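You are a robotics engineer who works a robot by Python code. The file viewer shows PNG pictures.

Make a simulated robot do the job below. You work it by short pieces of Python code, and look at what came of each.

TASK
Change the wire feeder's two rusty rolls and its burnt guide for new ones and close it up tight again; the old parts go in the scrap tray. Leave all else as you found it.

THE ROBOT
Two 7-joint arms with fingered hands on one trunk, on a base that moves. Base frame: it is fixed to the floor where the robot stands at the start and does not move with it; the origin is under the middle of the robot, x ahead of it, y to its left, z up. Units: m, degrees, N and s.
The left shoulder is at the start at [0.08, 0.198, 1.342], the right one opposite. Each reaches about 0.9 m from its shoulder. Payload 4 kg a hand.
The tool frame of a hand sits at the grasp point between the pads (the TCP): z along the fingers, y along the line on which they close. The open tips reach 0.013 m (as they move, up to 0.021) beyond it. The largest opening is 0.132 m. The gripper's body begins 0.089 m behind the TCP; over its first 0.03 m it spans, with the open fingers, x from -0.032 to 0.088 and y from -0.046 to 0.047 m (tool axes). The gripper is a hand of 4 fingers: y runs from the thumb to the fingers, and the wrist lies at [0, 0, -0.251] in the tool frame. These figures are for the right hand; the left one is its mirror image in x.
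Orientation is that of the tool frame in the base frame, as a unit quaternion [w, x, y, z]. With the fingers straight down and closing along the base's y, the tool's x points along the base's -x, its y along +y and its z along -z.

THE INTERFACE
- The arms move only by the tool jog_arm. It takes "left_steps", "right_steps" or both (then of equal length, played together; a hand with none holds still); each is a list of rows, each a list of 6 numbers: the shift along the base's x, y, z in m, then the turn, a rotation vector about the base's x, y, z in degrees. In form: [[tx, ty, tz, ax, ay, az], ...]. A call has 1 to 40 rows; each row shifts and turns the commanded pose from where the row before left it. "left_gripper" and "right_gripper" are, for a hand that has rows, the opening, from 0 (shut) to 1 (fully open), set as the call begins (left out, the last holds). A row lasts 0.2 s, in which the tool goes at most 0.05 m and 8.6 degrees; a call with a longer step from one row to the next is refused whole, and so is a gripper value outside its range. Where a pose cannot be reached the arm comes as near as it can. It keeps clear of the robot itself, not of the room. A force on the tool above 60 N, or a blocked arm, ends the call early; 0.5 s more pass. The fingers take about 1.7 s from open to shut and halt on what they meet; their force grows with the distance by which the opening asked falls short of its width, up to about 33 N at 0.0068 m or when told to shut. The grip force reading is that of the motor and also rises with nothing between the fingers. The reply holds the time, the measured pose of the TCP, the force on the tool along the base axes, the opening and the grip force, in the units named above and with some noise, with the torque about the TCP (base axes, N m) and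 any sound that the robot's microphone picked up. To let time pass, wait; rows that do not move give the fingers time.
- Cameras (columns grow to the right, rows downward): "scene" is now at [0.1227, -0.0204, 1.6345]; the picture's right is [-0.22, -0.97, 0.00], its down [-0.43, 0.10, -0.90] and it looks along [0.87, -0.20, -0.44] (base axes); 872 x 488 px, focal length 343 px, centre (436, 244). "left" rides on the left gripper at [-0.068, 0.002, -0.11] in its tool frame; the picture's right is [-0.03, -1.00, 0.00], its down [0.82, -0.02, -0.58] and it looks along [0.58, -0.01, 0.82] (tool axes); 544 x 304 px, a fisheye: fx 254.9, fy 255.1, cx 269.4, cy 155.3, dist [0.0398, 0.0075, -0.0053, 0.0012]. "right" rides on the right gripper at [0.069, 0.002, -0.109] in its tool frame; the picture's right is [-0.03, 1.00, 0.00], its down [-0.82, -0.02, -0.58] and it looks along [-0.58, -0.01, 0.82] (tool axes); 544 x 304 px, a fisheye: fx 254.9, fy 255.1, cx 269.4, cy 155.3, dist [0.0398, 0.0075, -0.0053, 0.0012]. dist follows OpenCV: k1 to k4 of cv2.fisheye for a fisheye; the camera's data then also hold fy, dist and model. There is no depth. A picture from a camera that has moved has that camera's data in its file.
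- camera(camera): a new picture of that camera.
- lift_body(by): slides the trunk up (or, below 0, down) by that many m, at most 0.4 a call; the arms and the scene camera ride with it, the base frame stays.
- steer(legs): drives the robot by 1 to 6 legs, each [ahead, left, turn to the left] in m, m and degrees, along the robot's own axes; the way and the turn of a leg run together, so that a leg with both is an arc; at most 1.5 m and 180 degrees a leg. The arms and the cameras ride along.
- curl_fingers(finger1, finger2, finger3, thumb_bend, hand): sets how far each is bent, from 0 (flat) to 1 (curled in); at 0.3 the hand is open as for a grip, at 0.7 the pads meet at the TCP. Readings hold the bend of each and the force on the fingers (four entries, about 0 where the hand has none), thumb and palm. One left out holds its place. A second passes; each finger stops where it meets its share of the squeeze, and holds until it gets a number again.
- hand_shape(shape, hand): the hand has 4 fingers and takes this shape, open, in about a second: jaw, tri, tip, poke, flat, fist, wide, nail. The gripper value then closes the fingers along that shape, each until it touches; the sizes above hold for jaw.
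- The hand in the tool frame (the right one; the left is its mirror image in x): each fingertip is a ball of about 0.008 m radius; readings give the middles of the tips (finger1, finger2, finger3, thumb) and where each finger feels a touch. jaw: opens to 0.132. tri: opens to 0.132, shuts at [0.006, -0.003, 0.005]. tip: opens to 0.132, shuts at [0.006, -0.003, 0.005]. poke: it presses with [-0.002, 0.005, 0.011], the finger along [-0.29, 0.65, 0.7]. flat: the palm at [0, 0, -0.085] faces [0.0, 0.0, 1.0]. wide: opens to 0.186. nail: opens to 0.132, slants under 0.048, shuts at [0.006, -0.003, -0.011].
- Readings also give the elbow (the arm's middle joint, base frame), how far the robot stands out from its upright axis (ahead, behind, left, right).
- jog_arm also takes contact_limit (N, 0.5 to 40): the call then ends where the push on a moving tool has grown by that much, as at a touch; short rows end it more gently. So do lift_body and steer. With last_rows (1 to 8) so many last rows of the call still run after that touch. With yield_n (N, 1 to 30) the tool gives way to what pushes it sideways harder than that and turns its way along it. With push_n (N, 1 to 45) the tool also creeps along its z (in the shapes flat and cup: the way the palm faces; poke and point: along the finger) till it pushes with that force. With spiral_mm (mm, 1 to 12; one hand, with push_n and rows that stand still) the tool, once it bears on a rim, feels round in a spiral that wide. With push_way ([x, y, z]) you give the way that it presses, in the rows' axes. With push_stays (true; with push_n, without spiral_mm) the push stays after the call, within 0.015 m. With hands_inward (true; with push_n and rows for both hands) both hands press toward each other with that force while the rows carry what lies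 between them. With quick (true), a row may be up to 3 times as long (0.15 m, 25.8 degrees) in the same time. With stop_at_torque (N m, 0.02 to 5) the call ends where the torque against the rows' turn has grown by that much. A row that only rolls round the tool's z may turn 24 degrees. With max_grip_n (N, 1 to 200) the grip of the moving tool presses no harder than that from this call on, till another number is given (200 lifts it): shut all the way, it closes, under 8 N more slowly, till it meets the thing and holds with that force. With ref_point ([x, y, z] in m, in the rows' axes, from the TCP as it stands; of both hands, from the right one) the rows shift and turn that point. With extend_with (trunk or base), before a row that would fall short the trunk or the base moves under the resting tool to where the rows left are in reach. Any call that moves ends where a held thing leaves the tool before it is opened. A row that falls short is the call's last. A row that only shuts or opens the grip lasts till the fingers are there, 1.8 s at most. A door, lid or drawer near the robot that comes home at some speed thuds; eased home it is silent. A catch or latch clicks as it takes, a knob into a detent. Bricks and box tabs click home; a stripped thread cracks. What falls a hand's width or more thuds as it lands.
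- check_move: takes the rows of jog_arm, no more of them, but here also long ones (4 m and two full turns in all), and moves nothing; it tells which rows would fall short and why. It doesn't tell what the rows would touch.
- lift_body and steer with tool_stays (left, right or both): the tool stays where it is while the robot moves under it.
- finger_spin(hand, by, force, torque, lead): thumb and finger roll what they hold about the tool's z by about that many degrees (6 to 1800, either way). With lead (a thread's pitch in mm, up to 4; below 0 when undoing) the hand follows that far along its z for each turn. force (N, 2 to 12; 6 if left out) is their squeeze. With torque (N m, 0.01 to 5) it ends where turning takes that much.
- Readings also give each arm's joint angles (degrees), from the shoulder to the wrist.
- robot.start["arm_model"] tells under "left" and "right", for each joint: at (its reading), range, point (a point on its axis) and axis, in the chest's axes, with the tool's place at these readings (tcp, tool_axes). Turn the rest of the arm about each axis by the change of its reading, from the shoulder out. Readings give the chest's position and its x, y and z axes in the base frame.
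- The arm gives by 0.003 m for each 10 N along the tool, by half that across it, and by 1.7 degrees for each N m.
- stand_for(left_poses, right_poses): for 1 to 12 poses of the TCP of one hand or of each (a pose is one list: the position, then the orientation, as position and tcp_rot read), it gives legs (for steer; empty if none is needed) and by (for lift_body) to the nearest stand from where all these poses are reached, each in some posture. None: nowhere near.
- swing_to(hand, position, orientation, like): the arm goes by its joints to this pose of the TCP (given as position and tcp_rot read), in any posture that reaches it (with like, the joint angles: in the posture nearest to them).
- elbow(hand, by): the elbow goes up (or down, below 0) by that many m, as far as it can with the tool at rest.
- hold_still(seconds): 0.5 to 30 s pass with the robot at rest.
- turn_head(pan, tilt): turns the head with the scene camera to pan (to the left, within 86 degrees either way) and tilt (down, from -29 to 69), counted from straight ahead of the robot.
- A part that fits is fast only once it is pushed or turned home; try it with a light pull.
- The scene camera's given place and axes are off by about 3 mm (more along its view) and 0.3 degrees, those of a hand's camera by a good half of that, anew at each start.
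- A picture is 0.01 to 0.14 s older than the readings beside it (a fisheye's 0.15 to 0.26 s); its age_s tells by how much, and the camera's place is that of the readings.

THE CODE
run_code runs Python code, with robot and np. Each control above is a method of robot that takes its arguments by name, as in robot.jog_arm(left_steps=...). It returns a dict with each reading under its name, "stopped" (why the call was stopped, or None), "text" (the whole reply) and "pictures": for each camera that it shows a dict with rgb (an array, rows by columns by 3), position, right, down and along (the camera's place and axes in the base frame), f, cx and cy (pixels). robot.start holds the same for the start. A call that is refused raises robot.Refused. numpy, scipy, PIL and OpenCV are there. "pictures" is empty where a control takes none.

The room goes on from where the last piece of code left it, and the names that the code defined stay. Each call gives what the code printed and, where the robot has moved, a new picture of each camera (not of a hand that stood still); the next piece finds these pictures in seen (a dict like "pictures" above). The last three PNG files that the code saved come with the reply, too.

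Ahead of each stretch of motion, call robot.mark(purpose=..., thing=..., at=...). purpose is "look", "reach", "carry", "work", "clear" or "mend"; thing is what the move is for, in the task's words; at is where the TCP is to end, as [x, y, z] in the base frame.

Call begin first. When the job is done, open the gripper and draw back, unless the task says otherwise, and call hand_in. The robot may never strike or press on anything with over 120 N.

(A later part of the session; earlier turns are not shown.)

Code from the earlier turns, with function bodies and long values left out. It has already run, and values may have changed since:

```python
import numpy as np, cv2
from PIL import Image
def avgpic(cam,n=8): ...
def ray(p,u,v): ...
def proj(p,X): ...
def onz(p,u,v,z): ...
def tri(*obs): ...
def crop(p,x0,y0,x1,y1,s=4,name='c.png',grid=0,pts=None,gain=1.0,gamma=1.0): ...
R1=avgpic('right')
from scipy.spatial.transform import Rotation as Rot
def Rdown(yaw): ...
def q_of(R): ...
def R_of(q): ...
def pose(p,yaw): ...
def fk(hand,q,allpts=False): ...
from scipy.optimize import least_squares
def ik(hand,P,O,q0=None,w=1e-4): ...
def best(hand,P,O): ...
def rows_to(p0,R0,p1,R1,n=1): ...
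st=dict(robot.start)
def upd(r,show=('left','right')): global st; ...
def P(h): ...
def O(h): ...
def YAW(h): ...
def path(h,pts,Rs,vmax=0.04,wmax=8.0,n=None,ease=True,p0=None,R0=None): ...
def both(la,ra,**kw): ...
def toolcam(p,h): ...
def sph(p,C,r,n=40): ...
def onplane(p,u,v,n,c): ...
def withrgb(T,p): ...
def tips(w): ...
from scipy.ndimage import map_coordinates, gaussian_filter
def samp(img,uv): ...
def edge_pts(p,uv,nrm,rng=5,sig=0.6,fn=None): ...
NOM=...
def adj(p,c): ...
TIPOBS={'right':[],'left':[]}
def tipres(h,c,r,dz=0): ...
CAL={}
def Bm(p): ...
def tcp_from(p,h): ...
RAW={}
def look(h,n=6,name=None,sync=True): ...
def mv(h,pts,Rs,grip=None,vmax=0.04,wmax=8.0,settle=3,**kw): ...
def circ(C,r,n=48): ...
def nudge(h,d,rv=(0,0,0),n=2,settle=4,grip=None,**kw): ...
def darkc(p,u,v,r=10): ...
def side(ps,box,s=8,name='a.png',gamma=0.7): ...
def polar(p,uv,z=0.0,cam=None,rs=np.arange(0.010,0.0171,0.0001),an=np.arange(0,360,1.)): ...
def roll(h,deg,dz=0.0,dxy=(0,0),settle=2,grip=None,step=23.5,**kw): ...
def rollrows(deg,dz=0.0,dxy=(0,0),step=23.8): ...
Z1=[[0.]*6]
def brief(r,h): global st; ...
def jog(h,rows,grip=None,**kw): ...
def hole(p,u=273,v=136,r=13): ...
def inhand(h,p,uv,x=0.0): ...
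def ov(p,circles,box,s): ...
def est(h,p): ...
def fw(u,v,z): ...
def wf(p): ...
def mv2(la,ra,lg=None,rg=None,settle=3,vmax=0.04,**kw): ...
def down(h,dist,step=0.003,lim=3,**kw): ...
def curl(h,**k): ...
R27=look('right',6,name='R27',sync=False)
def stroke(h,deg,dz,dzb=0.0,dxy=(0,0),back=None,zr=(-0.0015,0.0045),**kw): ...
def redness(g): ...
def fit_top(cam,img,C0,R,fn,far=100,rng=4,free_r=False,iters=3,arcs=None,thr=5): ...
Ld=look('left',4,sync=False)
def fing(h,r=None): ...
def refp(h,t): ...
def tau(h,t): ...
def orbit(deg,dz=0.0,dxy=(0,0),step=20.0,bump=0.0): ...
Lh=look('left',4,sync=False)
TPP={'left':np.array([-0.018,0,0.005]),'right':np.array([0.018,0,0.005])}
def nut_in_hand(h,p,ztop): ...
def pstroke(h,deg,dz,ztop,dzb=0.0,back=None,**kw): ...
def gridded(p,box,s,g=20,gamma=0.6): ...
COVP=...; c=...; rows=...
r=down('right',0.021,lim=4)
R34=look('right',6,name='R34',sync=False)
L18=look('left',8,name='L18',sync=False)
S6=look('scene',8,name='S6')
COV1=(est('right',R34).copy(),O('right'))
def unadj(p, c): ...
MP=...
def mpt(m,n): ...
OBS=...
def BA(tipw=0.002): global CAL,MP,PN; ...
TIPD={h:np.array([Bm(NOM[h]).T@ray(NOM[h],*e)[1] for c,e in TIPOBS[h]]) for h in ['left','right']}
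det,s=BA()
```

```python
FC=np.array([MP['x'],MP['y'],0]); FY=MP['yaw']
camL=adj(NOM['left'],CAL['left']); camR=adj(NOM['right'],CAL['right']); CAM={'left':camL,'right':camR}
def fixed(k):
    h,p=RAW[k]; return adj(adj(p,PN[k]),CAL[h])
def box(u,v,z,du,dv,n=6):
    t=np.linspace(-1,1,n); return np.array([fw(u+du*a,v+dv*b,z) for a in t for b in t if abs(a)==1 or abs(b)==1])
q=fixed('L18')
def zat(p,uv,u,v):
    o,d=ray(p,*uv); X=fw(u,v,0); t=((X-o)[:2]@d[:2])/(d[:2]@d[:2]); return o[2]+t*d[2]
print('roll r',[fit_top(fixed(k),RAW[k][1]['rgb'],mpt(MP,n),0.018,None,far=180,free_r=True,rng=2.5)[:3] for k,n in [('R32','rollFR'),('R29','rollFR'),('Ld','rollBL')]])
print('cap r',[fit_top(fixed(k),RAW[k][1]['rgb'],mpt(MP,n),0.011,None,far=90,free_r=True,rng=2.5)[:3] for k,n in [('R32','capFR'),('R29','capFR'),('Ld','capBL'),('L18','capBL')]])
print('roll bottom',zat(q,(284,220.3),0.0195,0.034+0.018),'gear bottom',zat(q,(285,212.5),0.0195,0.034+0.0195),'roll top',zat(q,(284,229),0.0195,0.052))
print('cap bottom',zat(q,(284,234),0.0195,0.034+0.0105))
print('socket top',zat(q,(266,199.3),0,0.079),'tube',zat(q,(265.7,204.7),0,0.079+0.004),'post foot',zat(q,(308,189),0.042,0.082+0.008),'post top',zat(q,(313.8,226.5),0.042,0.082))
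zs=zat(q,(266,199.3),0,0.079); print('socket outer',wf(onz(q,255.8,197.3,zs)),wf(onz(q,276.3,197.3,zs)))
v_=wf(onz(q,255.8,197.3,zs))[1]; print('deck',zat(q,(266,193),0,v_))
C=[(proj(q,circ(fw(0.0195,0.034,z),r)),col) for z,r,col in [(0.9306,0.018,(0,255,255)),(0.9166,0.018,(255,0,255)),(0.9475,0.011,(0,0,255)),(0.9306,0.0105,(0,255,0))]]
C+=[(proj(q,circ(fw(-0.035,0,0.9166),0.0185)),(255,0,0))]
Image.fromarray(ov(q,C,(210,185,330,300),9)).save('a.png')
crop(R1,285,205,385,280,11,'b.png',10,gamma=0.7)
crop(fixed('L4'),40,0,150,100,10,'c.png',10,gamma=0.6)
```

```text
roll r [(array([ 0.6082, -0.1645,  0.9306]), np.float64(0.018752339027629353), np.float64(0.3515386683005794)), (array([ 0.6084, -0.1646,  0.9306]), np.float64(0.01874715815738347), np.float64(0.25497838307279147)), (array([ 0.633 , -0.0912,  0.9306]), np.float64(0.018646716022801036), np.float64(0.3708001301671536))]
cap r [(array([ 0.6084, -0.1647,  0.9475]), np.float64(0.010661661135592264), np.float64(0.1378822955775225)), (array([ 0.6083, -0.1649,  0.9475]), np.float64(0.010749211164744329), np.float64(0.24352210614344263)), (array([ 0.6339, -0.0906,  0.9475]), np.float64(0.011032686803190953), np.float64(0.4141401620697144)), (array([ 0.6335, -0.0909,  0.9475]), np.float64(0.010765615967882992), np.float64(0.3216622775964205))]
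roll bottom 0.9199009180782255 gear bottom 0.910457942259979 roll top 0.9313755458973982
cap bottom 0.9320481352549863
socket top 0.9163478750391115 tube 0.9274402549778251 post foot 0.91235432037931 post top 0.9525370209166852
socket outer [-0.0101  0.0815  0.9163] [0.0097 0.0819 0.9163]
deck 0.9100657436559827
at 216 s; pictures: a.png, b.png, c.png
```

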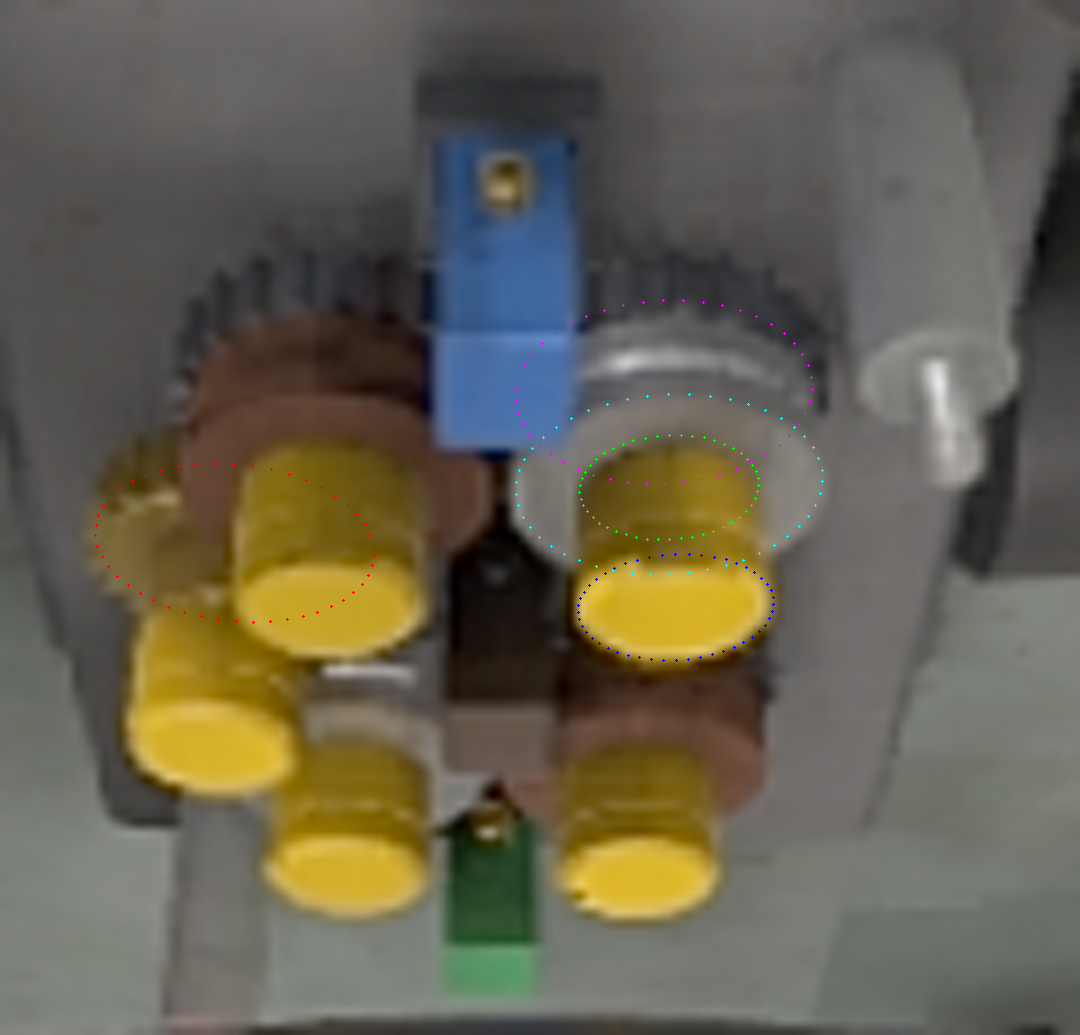

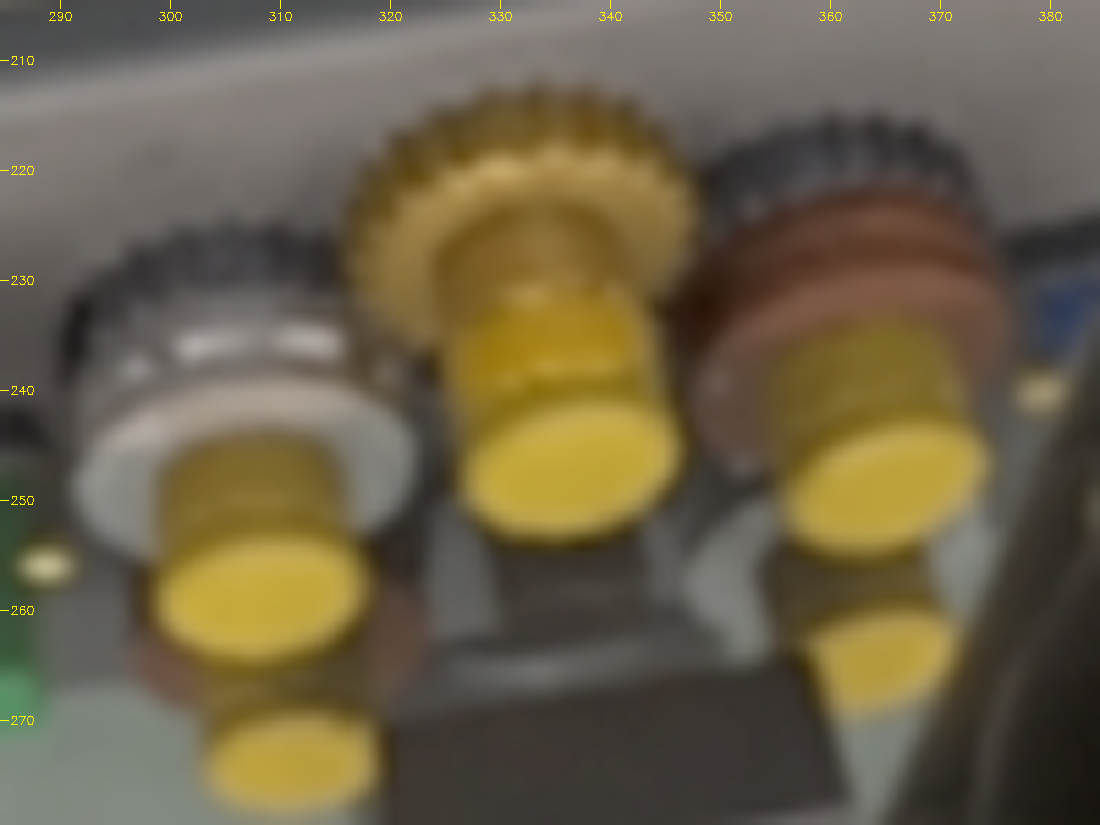

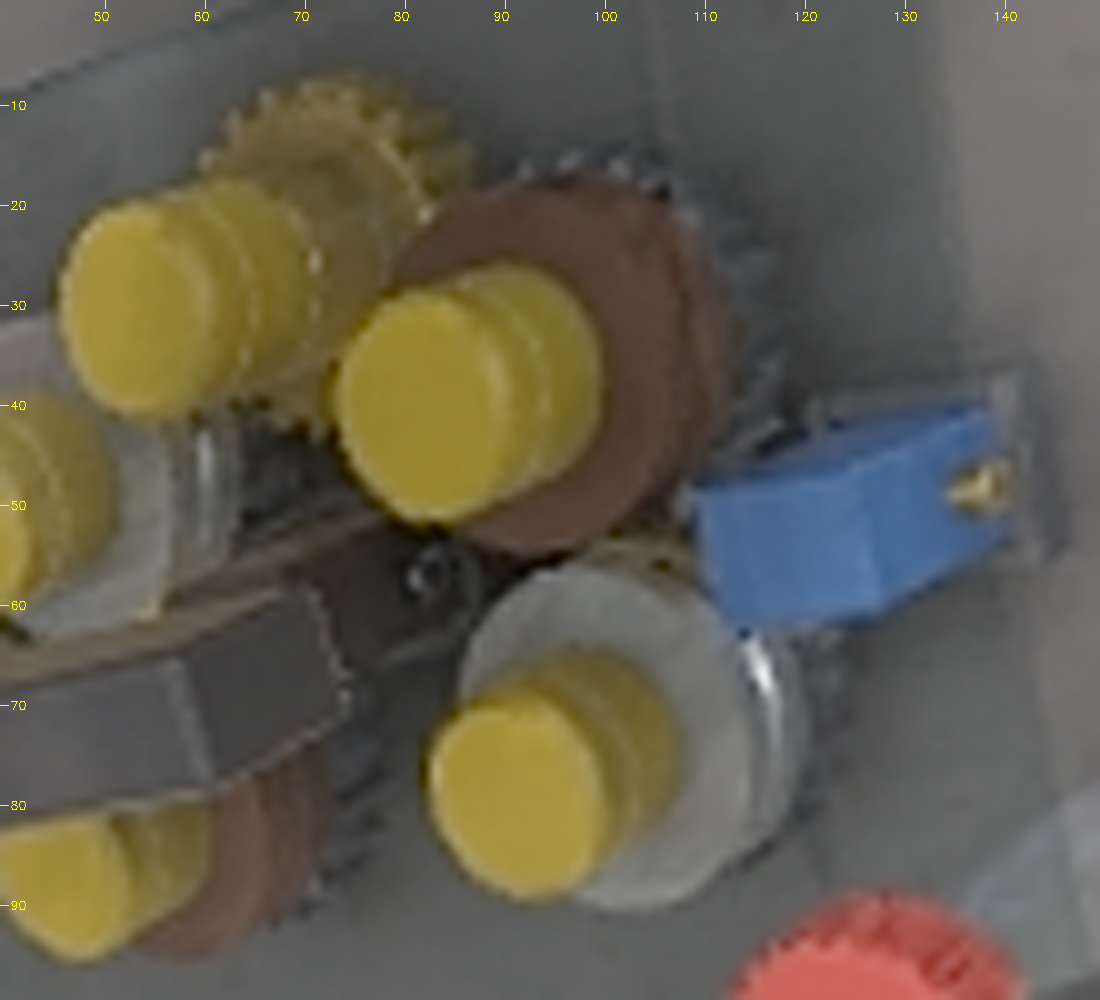

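```python
YT=np.array([0.0046,0.0184,0.029,0.038,0.074,0.10])
DIP=np.array([[0.0225,-0.0114],[0.0345,-0.0120],[0.043,-0.013],[0.050,-0.015],[0.0707,-0.018],[0.088,-0.03]])
PIP=np.array([[0.0366,-0.0416],[0.0455,-0.0432],[0.0508,-0.0454],[0.053,-0.047],[0.0573,-0.0507],[0.066,-0.056]])
def finger_pts(x,y):
    a=abs(y); sg=np.sign(y); d=[np.interp(a,YT,DIP[:,i]) for i in (0,1)]; p=[np.interp(a,YT,PIP[:,i]) for i in (0,1)]
    T=np.array([x,y,0.005]); D=np.array([x,sg*d[0],d[1]]); Pp=np.array([x,sg*p[0],p[1]])
    t=np.linspace(0,1,7)[:,None]
    return np.vstack([T+(D-T)*t,D+(Pp-D)*t]),np.r_[np.full(6,0.008),0.009,np.full(7,0.009)]
def dcyl(X,u,v,r,z1,z0=0.85):
    dr=np.hypot(X[:,0]-u,X[:,1]-v)-r; dz=X[:,2]-z1
    return np.where((dr<0)&(dz<0),np.maximum(dr,dz),np.hypot(np.maximum(dr,0),np.maximum(dz,0)))
def dbox(X,u,v,du,dv,z1):
    d=np.c_[abs(X[:,0]-u)-du,abs(X[:,1]-v)-dv,X[:,2]-z1]
    return np.where((d<0).all(1),d.max(1),np.linalg.norm(np.maximum(d,0),axis=1))
POS={'FL':(-0.0195,0.034),'BL':(0.0195,0.034),'FR':(-0.0195,-0.034),'BR':(0.0195,-0.034),'C':(-0.035,0)}
OB={}
for k,(u,v) in POS.items():
    OB['cap'+k]=(dcyl,(u,v,0.0108,0.9475)); OB['gear'+k]=(dcyl,(u,v,0.020,0.9186))
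    if k!='C': OB['roll'+k]=(dcyl,(u,v,0.019,0.9306)); OB['pin'+k]=(dcyl,(u,v,0.005,0.944))
for k,v in [('blue',0.07),('green',-0.07),('guide',0)]:
    OB[k]=(dbox,(0,v,0.007,0.009,0.945)); OB['tube'+k]=(dbox,(0,v,0.002,0.014,0.9275)); OB['sock'+k]=(dbox,(0,v,0.010,0.012,0.916))
OB['postL']=(dcyl,(0.042,0.082,0.008,0.9525));OB['postR']=(dcyl,(-0.042,-0.082,0.008,0.9525));OB['studL']=(dcyl,(0.042,0.082,0.003,0.9635));OB['studR']=(dcyl,(-0.042,-0.082,0.003,0.9635))
OB['deck']=(dbox,(0,0,0.06,0.1,0.910))
def clear(X,rad,skip):
    b=(9,None)
    for k,(f,a) in OB.items():
        if k in skip: continue
        d=(f(X,*a)-rad).min()
        if d<b[0]: b=(d,k)
    return b
def place(X,c,phi,tilt):
    """pinch frame: x toward the second pair, y along the pinch, z down; phi = direction of the second pair in the feeder frame; tilt raises it"""
    x=X[:,0]; y=X[:,1]; h=-(X[:,2]-0.005); t=np.radians(tilt); f=np.radians(phi)
    xx=x*np.cos(t)-h*np.sin(t); hh=x*np.sin(t)+h*np.cos(t)
    return np.c_[c[0]+xx*np.cos(f)-y*np.sin(f),c[1]+xx*np.sin(f)+y*np.cos(f),c[2]+hh]
def grasp_clear(c,phi,tilt,ys,skip,skip2,y2=None):
    b1=min(clear(place(X,c,phi,tilt),rad,skip) for y in ys for s in (1,-1) for X,rad in [finger_pts(0,s*y)])
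    if y2 is None: # follows the gripper
        b2=min(clear(place(X,c,phi,tilt),rad,skip2) for y in (0.0046,0.013,0.02,ys[-1]) for s in (1,-1) for X,rad in [finger_pts(0.036,s*y)])
    else: b2=min(clear(place(X,c,phi,tilt),rad,skip2) for y in y2 for X,rad in [finger_pts(0.036,y)])
    return b1,b2
def scan(name,c,ys,skip,skip2,tilts=(0,),phis=range(0,360,10),top=6):
    for tilt in tilts:
        for mode,y2 in [('follow',None),('shut',(0.0046,-0.0046)),('open',(0.074,-0.074))]:
            R=[(min(a[0],b[0]),phi,a,b) for phi in phis for a,b in [grasp_clear(c,phi,tilt,ys,skip,skip2,y2)]]
            R.sort(reverse=True,key=lambda r:r[0])
            print(name,'tilt',tilt,mode,[(phi,round(a[0]*1000,1),a[1],round(b[0]*1000,1),b[1]) for m,phi,a,b in R[:top]])
import builtins
np.set_printoptions(legacy='1.25')
scan('capFL',(*POS['FL'],0.9415),(0.017,0.0225),{'capFL','pinFL','rollFL'},set(),top=4)
scan('capBR',(*POS['BR'],0.9415),(0.017,0.0225),{'capBR','pinBR','rollBR'},set(),top=4)
g={'capFL','capBR'}
scan('guide',(0,0,0.940),(0.015,0.021),g|{'guide','tubeguide'},g,tilts=(0,10,20),phis=(0,90,180,270),top=2)
g={'capFL','capBR','guide','tubeguide'}
scan('rollFL',(*POS['FL'],0.927),(0.025,0.030),g|{'rollFL','gearFL'},g,tilts=(0,20),phis=range(0,360,5),top=3)
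scan('rollBR',(*POS['BR'],0.927),(0.025,0.030),g|{'rollBR','gearBR'},g,tilts=(0,20),phis=range(0,360,5),top=3)
```

```text
capFL tilt 0 follow [(120, 1.4, 'capBL', -1.1, 'blue'), (130, -1.7, 'capC', 5.7, 'blue'), (180, -2.2, 'capC', 2.4, 'capC'), (190, 0.0, 'guide', -3.6, 'capC')]
capFL tilt 0 shut [(120, 1.4, 'capBL', 8.0, 'blue'), (190, 0.0, 'guide', 2.9, 'capC'), (130, -1.7, 'capC', 12.4, 'rollFL'), (180, -2.2, 'capC', 7.4, 'capC')]
capFL tilt 0 open [(60, 1.4, 'capBL', 18.8, 'rollBL'), (300, 1.4, 'capBL', 18.8, 'rollBL'), (120, 1.4, 'capBL', 9.4, 'postL'), (190, 0.0, 'guide', 4.5, 'rollFR')]
capBR tilt 0 follow [(0, 4.5, 'guide', 12.4, 'rollBR'), (310, 1.2, 'green', 5.7, 'green'), (10, 0.0, 'guide', 12.4, 'rollBR'), (350, 0.0, 'green', 12.4, 'rollBR')]
capBR tilt 0 shut [(0, 4.5, 'guide', 12.4, 'rollBR'), (60, 1.4, 'capFR', 8.0, 'guide'), (300, 1.4, 'capFR', 8.0, 'green'), (310, 1.2, 'green', 12.4, 'rollBR')]
capBR tilt 0 open [(0, 4.5, 'guide', 12.6, 'rollBL'), (240, 1.4, 'capFR', 18.8, 'rollFR'), (300, 1.4, 'capFR', 9.4, 'postR'), (120, 1.4, 'capFR', 18.8, 'rollFR')]
guide tilt 0 follow [(0, 1.5, 'capBL', -1.4, 'capBL'), (180, 1.5, 'capBL', -14.1, 'capC')]
guide tilt 0 shut [(0, 1.5, 'capBL', 3.9, 'capBL'), (90, -9.8, 'capC', -9.6, 'capBL')]
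guide tilt 0 open [(0, 1.5, 'capBL', -6.0, 'postL'), (180, 1.5, 'capBL', -6.0, 'postR')]
guide tilt 10 follow [(0, -0.1, 'capFR', -0.5, 'capBL'), (180, -0.1, 'capBL', -9.2, 'capC')]
guide tilt 10 shut [(0, -0.1, 'capFR', 7.0, 'capBL'), (180, -0.1, 'capBL', -9.2, 'capC')]
guide tilt 10 open [(0, -0.1, 'capFR', -5.7, 'postL'), (180, -0.1, 'capBL', -5.7, 'postR')]
guide tilt 20 follow [(0, -2.0, 'capFR', 1.7, 'capBL'), (180, -2.0, 'capBL', -3.2, 'capC')]
guide tilt 20 shut [(0, -2.0, 'capFR', 9.8, 'capBL'), (180, -2.0, 'capBL', -3.2, 'capC')]
guide tilt 20 open [(0, -2.0, 'capFR', -4.6, 'postL'), (180, -2.0, 'capBL', -4.6, 'postR')]
rollFL tilt 0 follow [(185, -0.4, 'capC', -2.0, 'capC'), (180, -3.3, 'capC', 0.4, 'gearC'), (125, -4.6, 'rollBL', -2.7, 'blue')]
rollFL tilt 0 shut [(185, -0.4, 'capC', -0.6, 'capC'), (180, -3.3, 'capC', 2.7, 'capC'), (190, 0.5, 'gearC', -3.7, 'capC')]
rollFL tilt 0 open [(30, 3.0, 'sockguide', 9.0, 'deck'), (35, 3.0, 'sockguide', 9.0, 'deck'), (40, 2.9, 'rollBL', 9.0, 'deck')]
rollFL tilt 20 follow [(180, -3.1, 'blue', -3.3, 'capC'), (125, -5.7, 'rollBL', -5.5, 'blue'), (185, -0.2, 'capC', -5.7, 'capC')]
rollFL tilt 20 shut [(185, -0.2, 'capC', -1.1, 'capC'), (190, 0.5, 'gearC', -2.5, 'capC'), (180, -3.1, 'blue', 0.6, 'capC')]
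rollFL tilt 20 open [(25, 3.0, 'sockguide', 4.2, 'rollBR'), (30, 3.0, 'sockguide', 9.6, 'rollBR'), (35, 3.0, 'sockguide', 15.7, 'rollBR')]
rollBR tilt 0 follow [(5, 4.1, 'capBL', 9.0, 'deck'), (10, 3.8, 'sockguide', 9.0, 'deck'), (0, 3.5, 'green', 9.0, 'deck')]
rollBR tilt 0 shut [(5, 4.1, 'capBL', 9.0, 'deck'), (10, 3.8, 'sockguide', 9.0, 'deck'), (0, 3.5, 'green', 9.0, 'deck')]
rollBR tilt 0 open [(5, 4.1, 'capBL', 3.6, 'rollBL'), (0, 3.5, 'green', 9.0, 'deck'), (225, 0.6, 'rollFR', 1.5, 'gearC')]
rollBR tilt 20 follow [(10, 3.5, 'green', 9.5, 'rollBR'), (15, 3.1, 'sockguide', 7.0, 'capBL'), (20, 3.0, 'sockguide', 4.3, 'capBL')]
rollBR tilt 20 shut [(10, 3.5, 'green', 9.5, 'rollBR'), (15, 3.1, 'sockguide', 9.5, 'rollBR'), (20, 3.0, 'sockguide', 9.5, 'rollBR')]
rollBR tilt 20 open [(200, 3.0, 'sockguide', 0.9, 'rollFL'), (175, 1.9, 'green', 0.7, 'rollFL'), (205, 3.0, 'sockguide', 0.6, 'capC')]
at 216 s; pictures: none, as the robot has not moved
```

```python
def yellow(g): return (np.minimum(g[...,0],g[...,1]*1.15)-g[...,2])/(g.sum(-1)+40)*400
CAPS={'FL','BL','FR','BR','C'}
def localise(h,p,caps=None,extra=(),show=None,far=105,verbose=True):
    """correct the picture's pose against the feeder model; returns corrected picture with tcp"""
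    caps=CAPS if caps is None else caps
    x=np.zeros(6); img=gaussian_filter(p['rgb'].astype(float),(0.6,0.6,0)); H,W=img.shape[:2]
    for it,rng in enumerate((6,3,2)):
        q=adj(p,x); X=[];E=[];Nn=[]
        for k in caps:
            C=fw(*POS[k],0.9470); away=C[:2]-q['position'][:2]; a0=np.arctan2(away[1],away[0]); f_=far if np.linalg.norm(away)>0.02 else 180
            an=a0+np.radians(np.arange(-f_,f_+1,4.0)); D=np.c_[np.cos(an),np.sin(an),0*an]; Xs=C+0.01085*D
            uv=proj(q,Xs); n=proj(q,Xs+1e-4*D)-uv; n/=np.linalg.norm(n,axis=1)[:,None]
            e,s=edge_pts(p,uv,n,rng,fn=lambda g:-yellow(g))
            ok=(s>8)&(yellow(samp(img,e-2.5*n))>45)&(yellow(samp(img,e+2.5*n))<45)&(e[:,0]>2)&(e[:,0]<W-3)&(e[:,1]>2)&(e[:,1]<H-3)&(np.linalg.norm(e-uv,axis=1)<rng-0.7)
            X+=list(Xs[ok]);E+=list(e[ok]);Nn+=list(n[ok])
        X=np.array(X);E=np.array(E);Nn=np.array(Nn)
        def res(x):
            q=adj(p,x); out=[x[:3]/0.0012,x[3:]/np.radians(0.15)]
            if len(X): out.append(((proj(q,X)-E)*Nn).sum(1)/0.4)
            for Xw,uv in extra: out.append((proj(q,Xw)-uv)/0.15)
            return np.concatenate(out)
        s=least_squares(res,x,loss='cauchy',x_scale=0.001); x=s.x
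    q=adj(p,x); Rw=Bm(q)@Bm(CAM[h]).T; q['R']=Rot.from_matrix(Rw); q['tcp']=q['position']-Rw@CAM[h]['position']
    if verbose: print('  localised: n',len(X),'median px %.2f'%np.median(abs(s.fun[6:]*0.4)),'shift mm',np.round((q['tcp']-p['tcp'])*1000,1),'tcp (u,v,z)',wf(q['tcp']),'tilt',np.round(q['R'].apply([0,0,1]),4))
    q['E']=E; return q
def sync(h,q): st[h+'_position']=list(q['tcp']); st[h+'_tcp_rot']=q_of(q['R'])
def grasp_pose(h,c,phi):
    """TCP and orientation for the camera-side pair pinching at c (feeder frame)"""
    yaw=FY+phi+(180 if h=='left' else 0); R=Rdown(yaw); return fw(*c)-R.apply(TPP[h]),R,yaw
robot.mark(purpose="clear",thing="cover",at=list(map(float,fw(0.04,-0.17,0.98))))
r=jog('right',Z1,grip=0.25)
est('left',L18); p0=COV1[0]; st['right_position']=list(p0)
pg,Rg,_=grasp_pose('left',(0,0,0.940),0)
robot.mark(purpose="reach",thing="burnt guide",at=list(map(float,pg)))
mv2(([fw(0.01,0.09,0.995),pg+[0,0,0.033]],[Rdown(150),Rg]),([p0+[0,0,0.035],fw(0.13,-0.26,0.955),fw(0.07,-0.19,0.975)],[Rdown(101),Rdown(60),Rdown(11)]),lg=0.2)
curl('left',finger2=0.715,finger3=0.715,finger1=0.615,thumb_bend=0.615)
L19=look('left',6,name='L19',sync=False); Q=localise('left',L19); print('target',wf(pg))
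crop(L19,150,0,390,220,5,'a.png',10,gamma=0.7,pts=np.vstack([Q['E'],proj(Q,box(0,0,0.945,0.007,0.009))]))
```

```text
t 217.7 p [0.8249, -0.4365, 0.873] F [0.17, -0.4, 0.13] T [-0.04, 0.02, 0.0] w 0.0342 gf 0.1 j7 -66.4 []
t 221.3 p [0.6391, -0.1233, 0.9785] F [-0.05, -0.32, -0.17] T [0.02, 0.04, 0.0] w 0.0253 gf 0.1 j7 76.2 []
t 221.3 p [0.7276, -0.2995, 0.9738] F [-0.41, -0.21, 0.09] T [0.01, -0.01, 0.01] w 0.0342 gf 0.1 j7 27.5 []
t 222.2 p [0.6391, -0.1232, 0.9785] F [-0.1, -0.14, 0.15] T [0.02, 0.01, 0.0] w 0.0309 gf 0.0 j7 76.1 []
    [[-0.0179, 0.0231, 0.0046], [0.0184, 0.0073, 0.0051], [0.0176, -0.0068, 0.0042], [-0.0186, -0.0227, 0.0046]] [0.61, 0.7, 0.7, 0.61] [0.0, 0.0, 0.0, 0.0, 0.0, 0.0] []
left tcp by camera [ 0.6396 -0.1216  0.9772] minus reading (mm) [ 0.4818  1.6186 -1.3084] z [-0.0022  0.0026 -1.    ]
  localised: n 140 median px 0.30 shift mm [ 0.  -0.9 -0.9] tcp (u,v,z) [0.0192 0.0018 0.9763] tilt [-0.0003 -0.0001 -1.    ]
target [ 0.018 -0.     0.945]
at 222 s; pictures: scene, right, left, a.png
```

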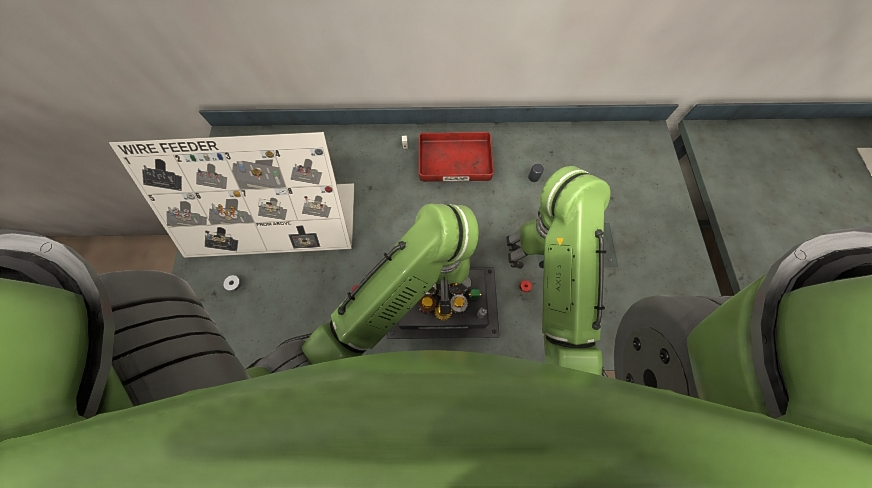

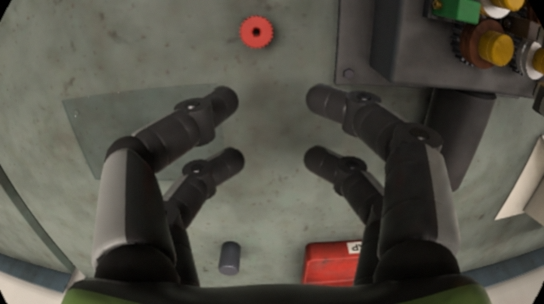

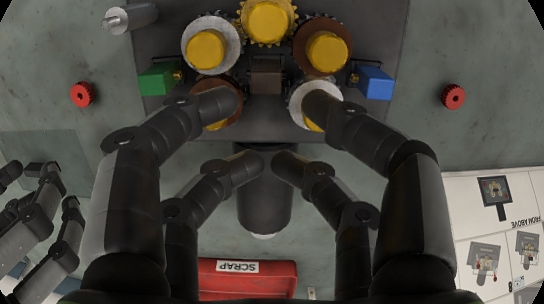

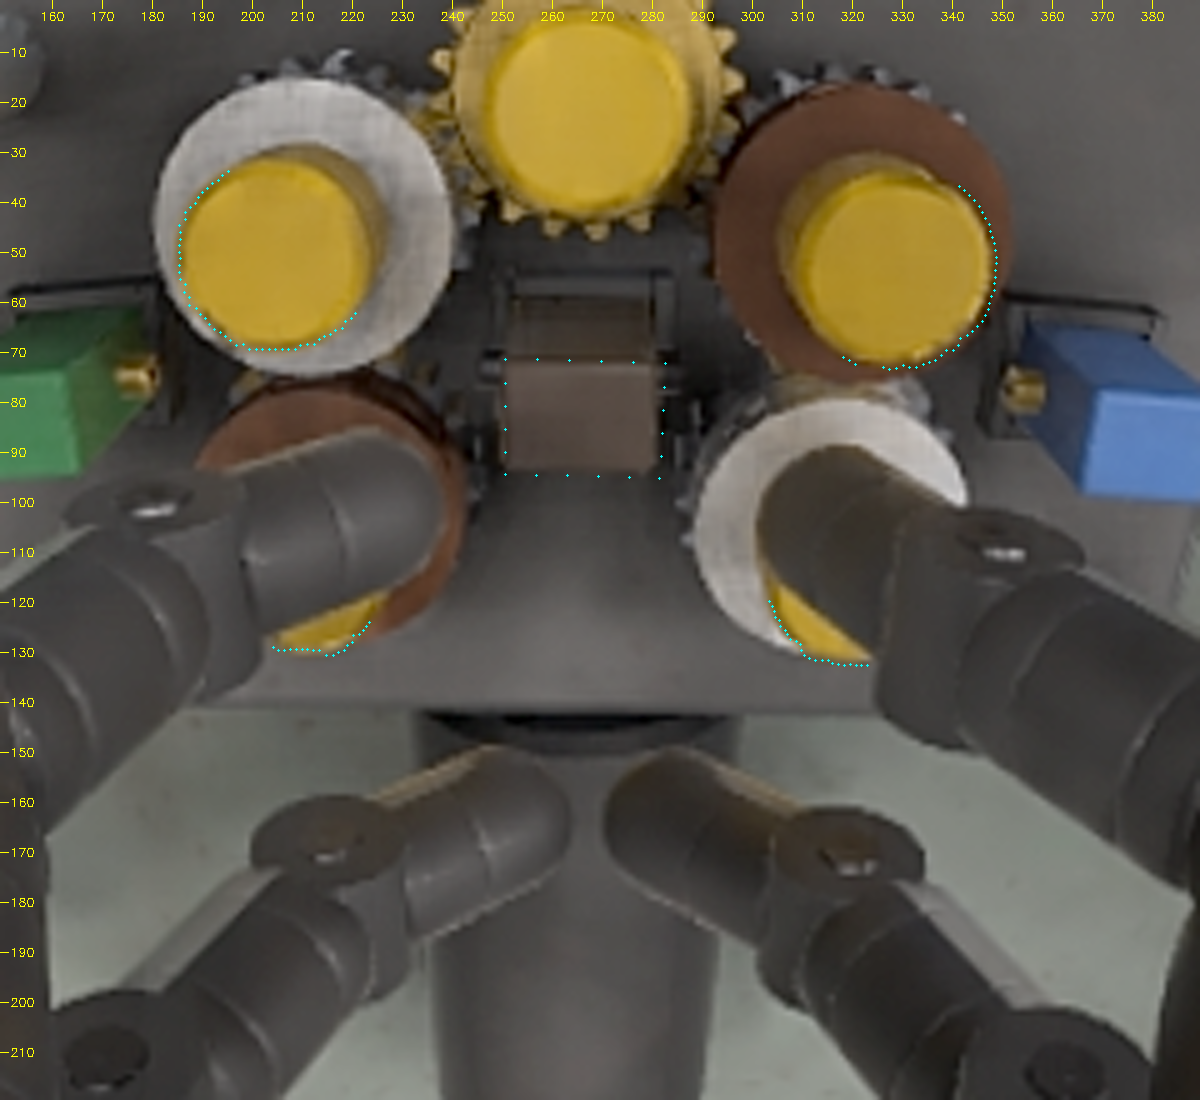

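```python
def dfw(d): return fw(*d)-fw(0,0,0)
def approach(h,d,lim=4,lat_first=0.35,step=0.005,settle=3,**kw):
    """base-frame shift d, the sideways part done early"""
    d=np.array(d,float); n=max(3,int(np.ceil(abs(d[2])/step))); s=np.linspace(0,1,n+1)
    X=np.c_[np.outer(np.clip(s/lat_first,0,1),d[:2]),s*d[2]]
    rows=[list(map(float,np.r_[a,0,0,0])) for a in np.diff(X,axis=0)]+Z1*settle
    return jog(h,rows,contact_limit=lim,**kw)
r=approach('left',pg+dfw((0,-0.0004,0.0008))-Q['tcp']); fing('left',r)
L20=look('left',4,name='L20',sync=False); Q=localise('left',L20)
crop(L20,170,20,370,200,5,'a.png',10,gamma=0.7,pts=np.vstack([Q['E'],proj(Q,box(0,0,0.945,0.007,0.009))]))
```

```text
t 224.4 p [0.6385, -0.1243, 0.9468] F [0.39, 0.27, 0.0] T [0.02, 0.03, 0.0] w 0.0309 gf 0.2 j7 82.9 []
    [[-0.0179, 0.0231, 0.0046], [0.0182, 0.0068, 0.0039], [0.0176, -0.0068, 0.0042], [-0.0186, -0.0227, 0.0046]] [0.3, 0.0, 0.1, 0.0, 0.1, 0.0] []
left tcp by camera [ 0.6379 -0.1251  0.9463] minus reading (mm) [-0.6216 -0.8086 -0.5459] z [ 0.0002  0.0026 -1.    ]
  localised: n 165 median px 0.30 shift mm [ 0.1 -0.2 -0. ] tcp (u,v,z) [ 0.017  -0.0007  0.9462] tilt [ 0.0348 -0.0217 -0.9992]
at 224 s; pictures: scene, left, a.png
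```

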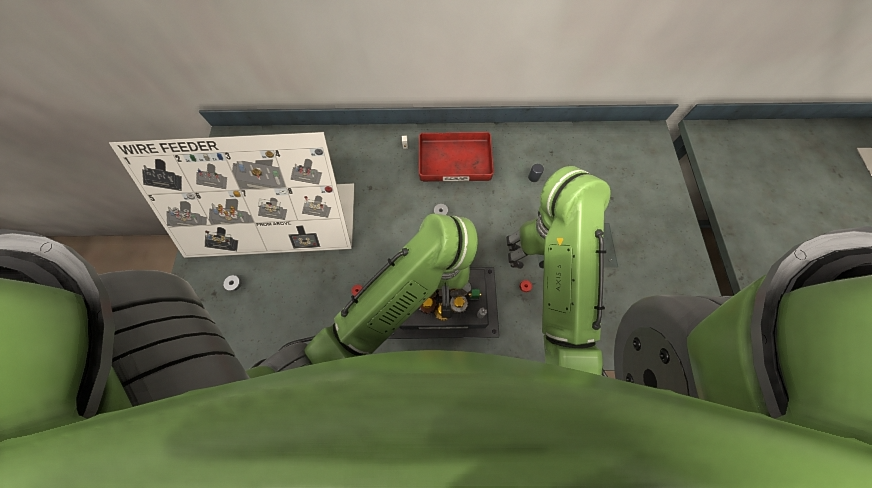

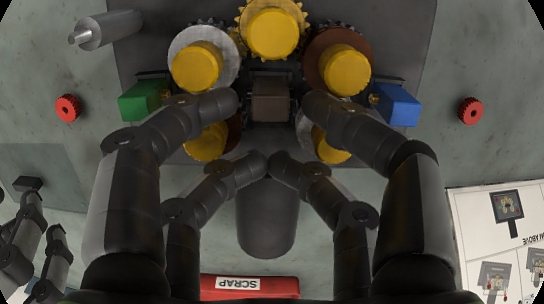

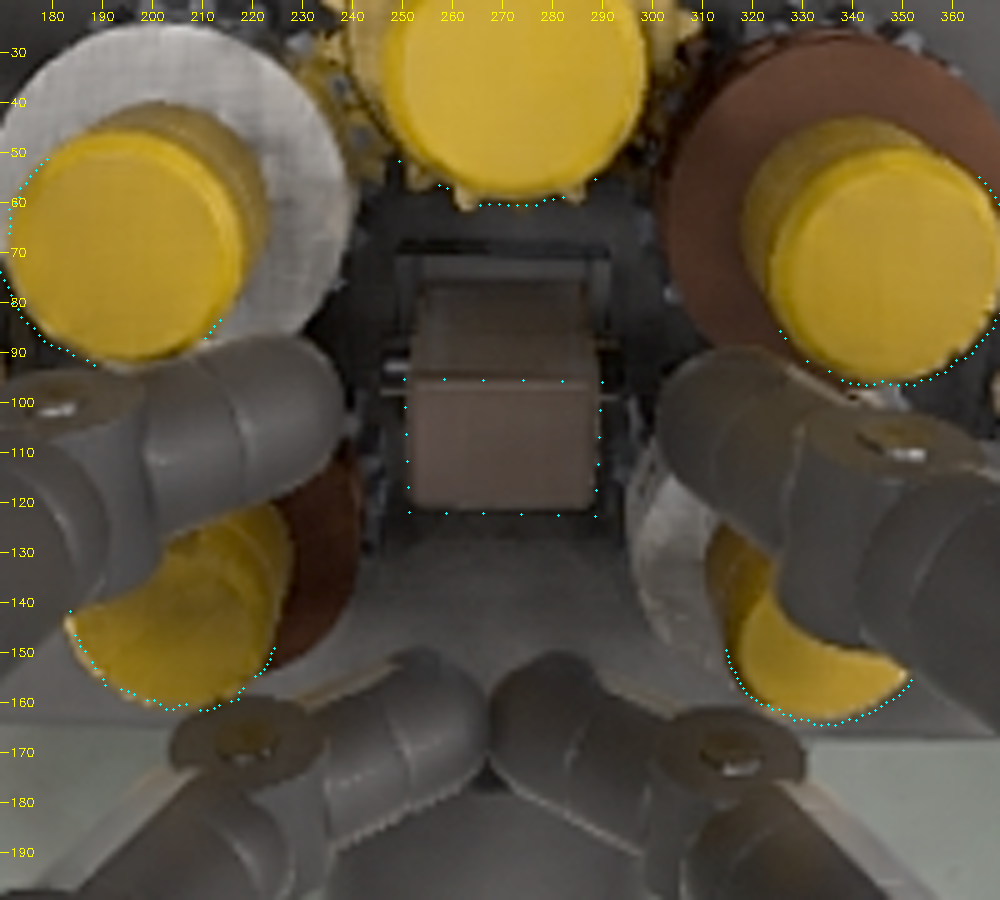

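```python
def localise(h,p,caps=None,extra=(),far=105,verbose=True):
    caps=CAPS if caps is None else caps
    x=np.zeros(6); img=gaussian_filter(p['rgb'].astype(float),(0.6,0.6,0)); H,W=img.shape[:2]
    for it,rng in enumerate((6,3,2)):
        q=adj(p,x); X=[];E=[];Nn=[]
        for k in caps:
            C=fw(*POS[k],0.9468); away=C[:2]-q['position'][:2]; a0=np.arctan2(away[1],away[0]); f_=far if np.linalg.norm(away)>0.02 else 180
            an=a0+np.radians(np.arange(-f_,f_+1,4.0)); D=np.c_[np.cos(an),np.sin(an),0*an]; Xs=C+0.0110*D
            uv=proj(q,Xs); n=proj(q,Xs+1e-4*D)-uv; n/=np.linalg.norm(n,axis=1)[:,None]
            e,s=edge_pts(p,uv,n,rng,fn=lambda g:-yellow(g))
            ok=(s>8)&(yellow(samp(img,e-2.5*n))>45)&(yellow(samp(img,e+2.5*n))<45)&(e[:,0]>2)&(e[:,0]<W-3)&(e[:,1]>2)&(e[:,1]<H-3)&(np.linalg.norm(e-uv,axis=1)<rng-0.7)
            X+=list(Xs[ok]);E+=list(e[ok]);Nn+=list(n[ok])
        X=np.array(X);E=np.array(E);Nn=np.array(Nn)
        def res(x):
            q=adj(p,x); out=[x[:3]/0.0011,x[3:]/np.radians(0.15)]
            if len(X):
                r=((proj(q,X)-E)*Nn).sum(1)/0.6; out.append(np.sign(r)*np.sqrt(np.log1p(r*r))*0.4)
            for Xw,uv in extra: out.append((proj(q,Xw)-uv)/0.3)
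            return np.concatenate(out)
        s=least_squares(res,x,x_scale=0.001); x=s.x
    q=adj(p,x); Rw=Bm(q)@Bm(CAM[h]).T; q['R']=Rot.from_matrix(Rw); q['tcp']=q['position']-Rw@CAM[h]['position']
    if verbose: print('  localised: n',len(X),'median px %.2f'%(np.median(abs(((proj(q,X)-E)*Nn).sum(1))) if len(X) else -1),'shift mm',np.round((q['tcp']-p['tcp'])*1000,1),'tcp (u,v,z)',wf(q['tcp']),'tilt',np.round(q['R'].apply([0,0,1]),4))
    q['E']=E; return q
Q=localise('left',L19); Q=localise('left',L20)
robot.mark(purpose="work",thing="burnt guide",at=list(map(float,pg+[0,0,0.045])))
curl('left',finger1=0.72,thumb_bend=0.72)
L21=look('left',4,name='L21',sync=False); Q=localise('left',L21); GUIDE_SEAT=Q
crop(L21,170,20,370,200,5,'a.png',10,gamma=0.7,pts=np.vstack([Q['E'],proj(Q,box(0,0,0.945,0.007,0.009))]))
```

```text
localised: n 141 median px 0.36 shift mm [ 0.1 -1.  -0.6] tcp (u,v,z) [0.0192 0.0016 0.9766] tilt [-0.0022  0.0013 -1.    ]
  localised: n 161 median px 0.34 shift mm [ 0.1 -0.5 -0.1] tcp (u,v,z) [ 0.017  -0.001   0.9462] tilt [ 0.0008  0.0018 -1.    ]
t 225.7 p [0.6365, -0.122, 0.948] F [0.0, 2.92, 1.73] T [-0.08, 0.05, -0.17] w 0.0131 gf 14.1 j7 82.3 []
    [[-0.0184, 0.0231, 0.0083], [0.0182, 0.0068, 0.0039], [0.0176, -0.0068, 0.0042], [-0.018, -0.0047, 0.0042]] [0.6, 0.7, 0.71, 0.72] [11.5, 0.0, 0.0, 0.0, 17.0, 0.0] ['left_touch: [[-0.0189, 0.0189, 0.008], -, -, [-0.0171, -0.0001, 0.005]]']
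left tcp by camera [ 0.6371 -0.1214  0.947 ] minus reading (mm) [ 0.594   0.6282 -0.9797] z [-0.0018  0.0027 -1.    ]
  localised: n 145 median px 0.44 shift mm [ 0.6 -1.3 -0.9] tcp (u,v,z) [0.0173 0.002  0.9462] tilt [-0.001   0.0023 -1.    ]
at 226 s; pictures: scene, left, a.png
```

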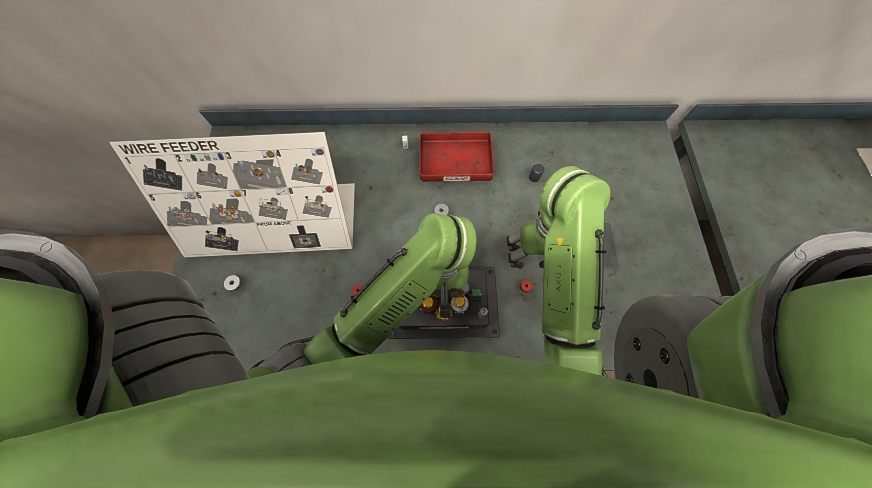

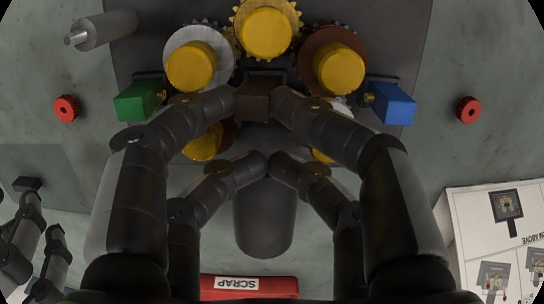

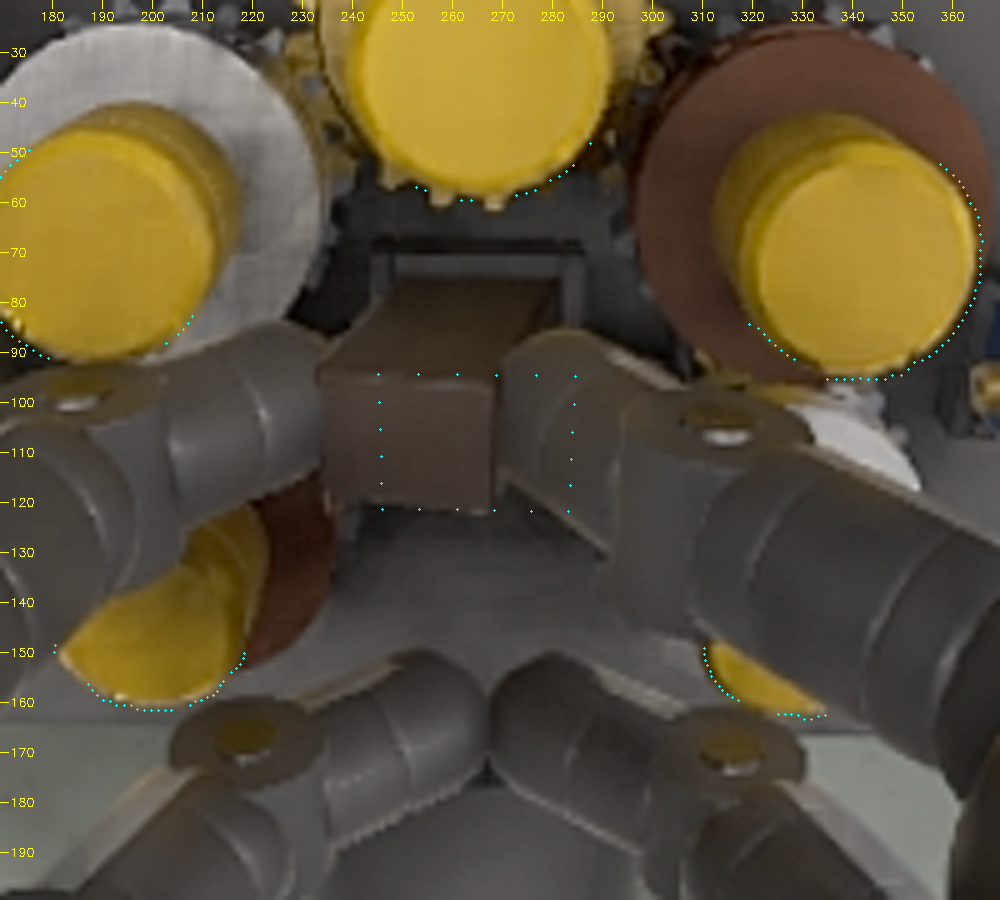

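```python
rows=[list(map(float,np.r_[dfw(d),0,0,0])) for d in [(0,0.0025,0.001),(0,0.0025,0.002),(0,0.001,0.004)]+[(0,0,0.005)]*8]
r=jog('left',rows+Z1*2,contact_limit=12); fing('left',r)
L22=look('left',6,name='L22',sync=False); Q=localise('left',L22)
R35=look('right',6,name='R35',sync=False)
crop(L22,170,0,370,180,5,'a.png',10,gamma=0.7)
S7=look('scene',8,name='S7')
crop(S7,385,115,505,225,9,'b.png',10)
```

```text
t 228.5 p [0.6373, -0.1198, 0.9945] F [-0.05, 0.62, -0.33] T [-0.03, -0.04, 0.02] w 0.0131 gf 12.6 j7 73.9 []
    [[-0.0182, 0.0314, 0.0098], [0.0182, 0.0068, 0.0039], [0.0176, -0.0068, 0.0042], [-0.0182, 0.0051, -0.0016]] [12.6, 0.1, 0.0, 0.0, 12.6, 0.0] ['left_touch: [[-0.0188, 0.0269, 0.0056], -, -, [-0.0178, 0.0099, 0.0009]]']
left tcp by camera [ 0.6377 -0.12    0.9935] minus reading (mm) [ 0.4368 -0.1602 -1.0049] z [-0.0001  0.0001 -1.    ]
  localised: n 123 median px 0.50 shift mm [-0.1  1.  -1.4] tcp (u,v,z) [0.0179 0.0057 0.992 ] tilt [-0.0003  0.0005 -1.    ]
right tcp by camera [ 0.7282 -0.3005  0.9746] minus reading (mm) [ 0.0903 -1.3219  0.678 ] z [-0.0081 -0.0061 -0.9999]
at 229 s; pictures: scene, left, a.png, b.png
```

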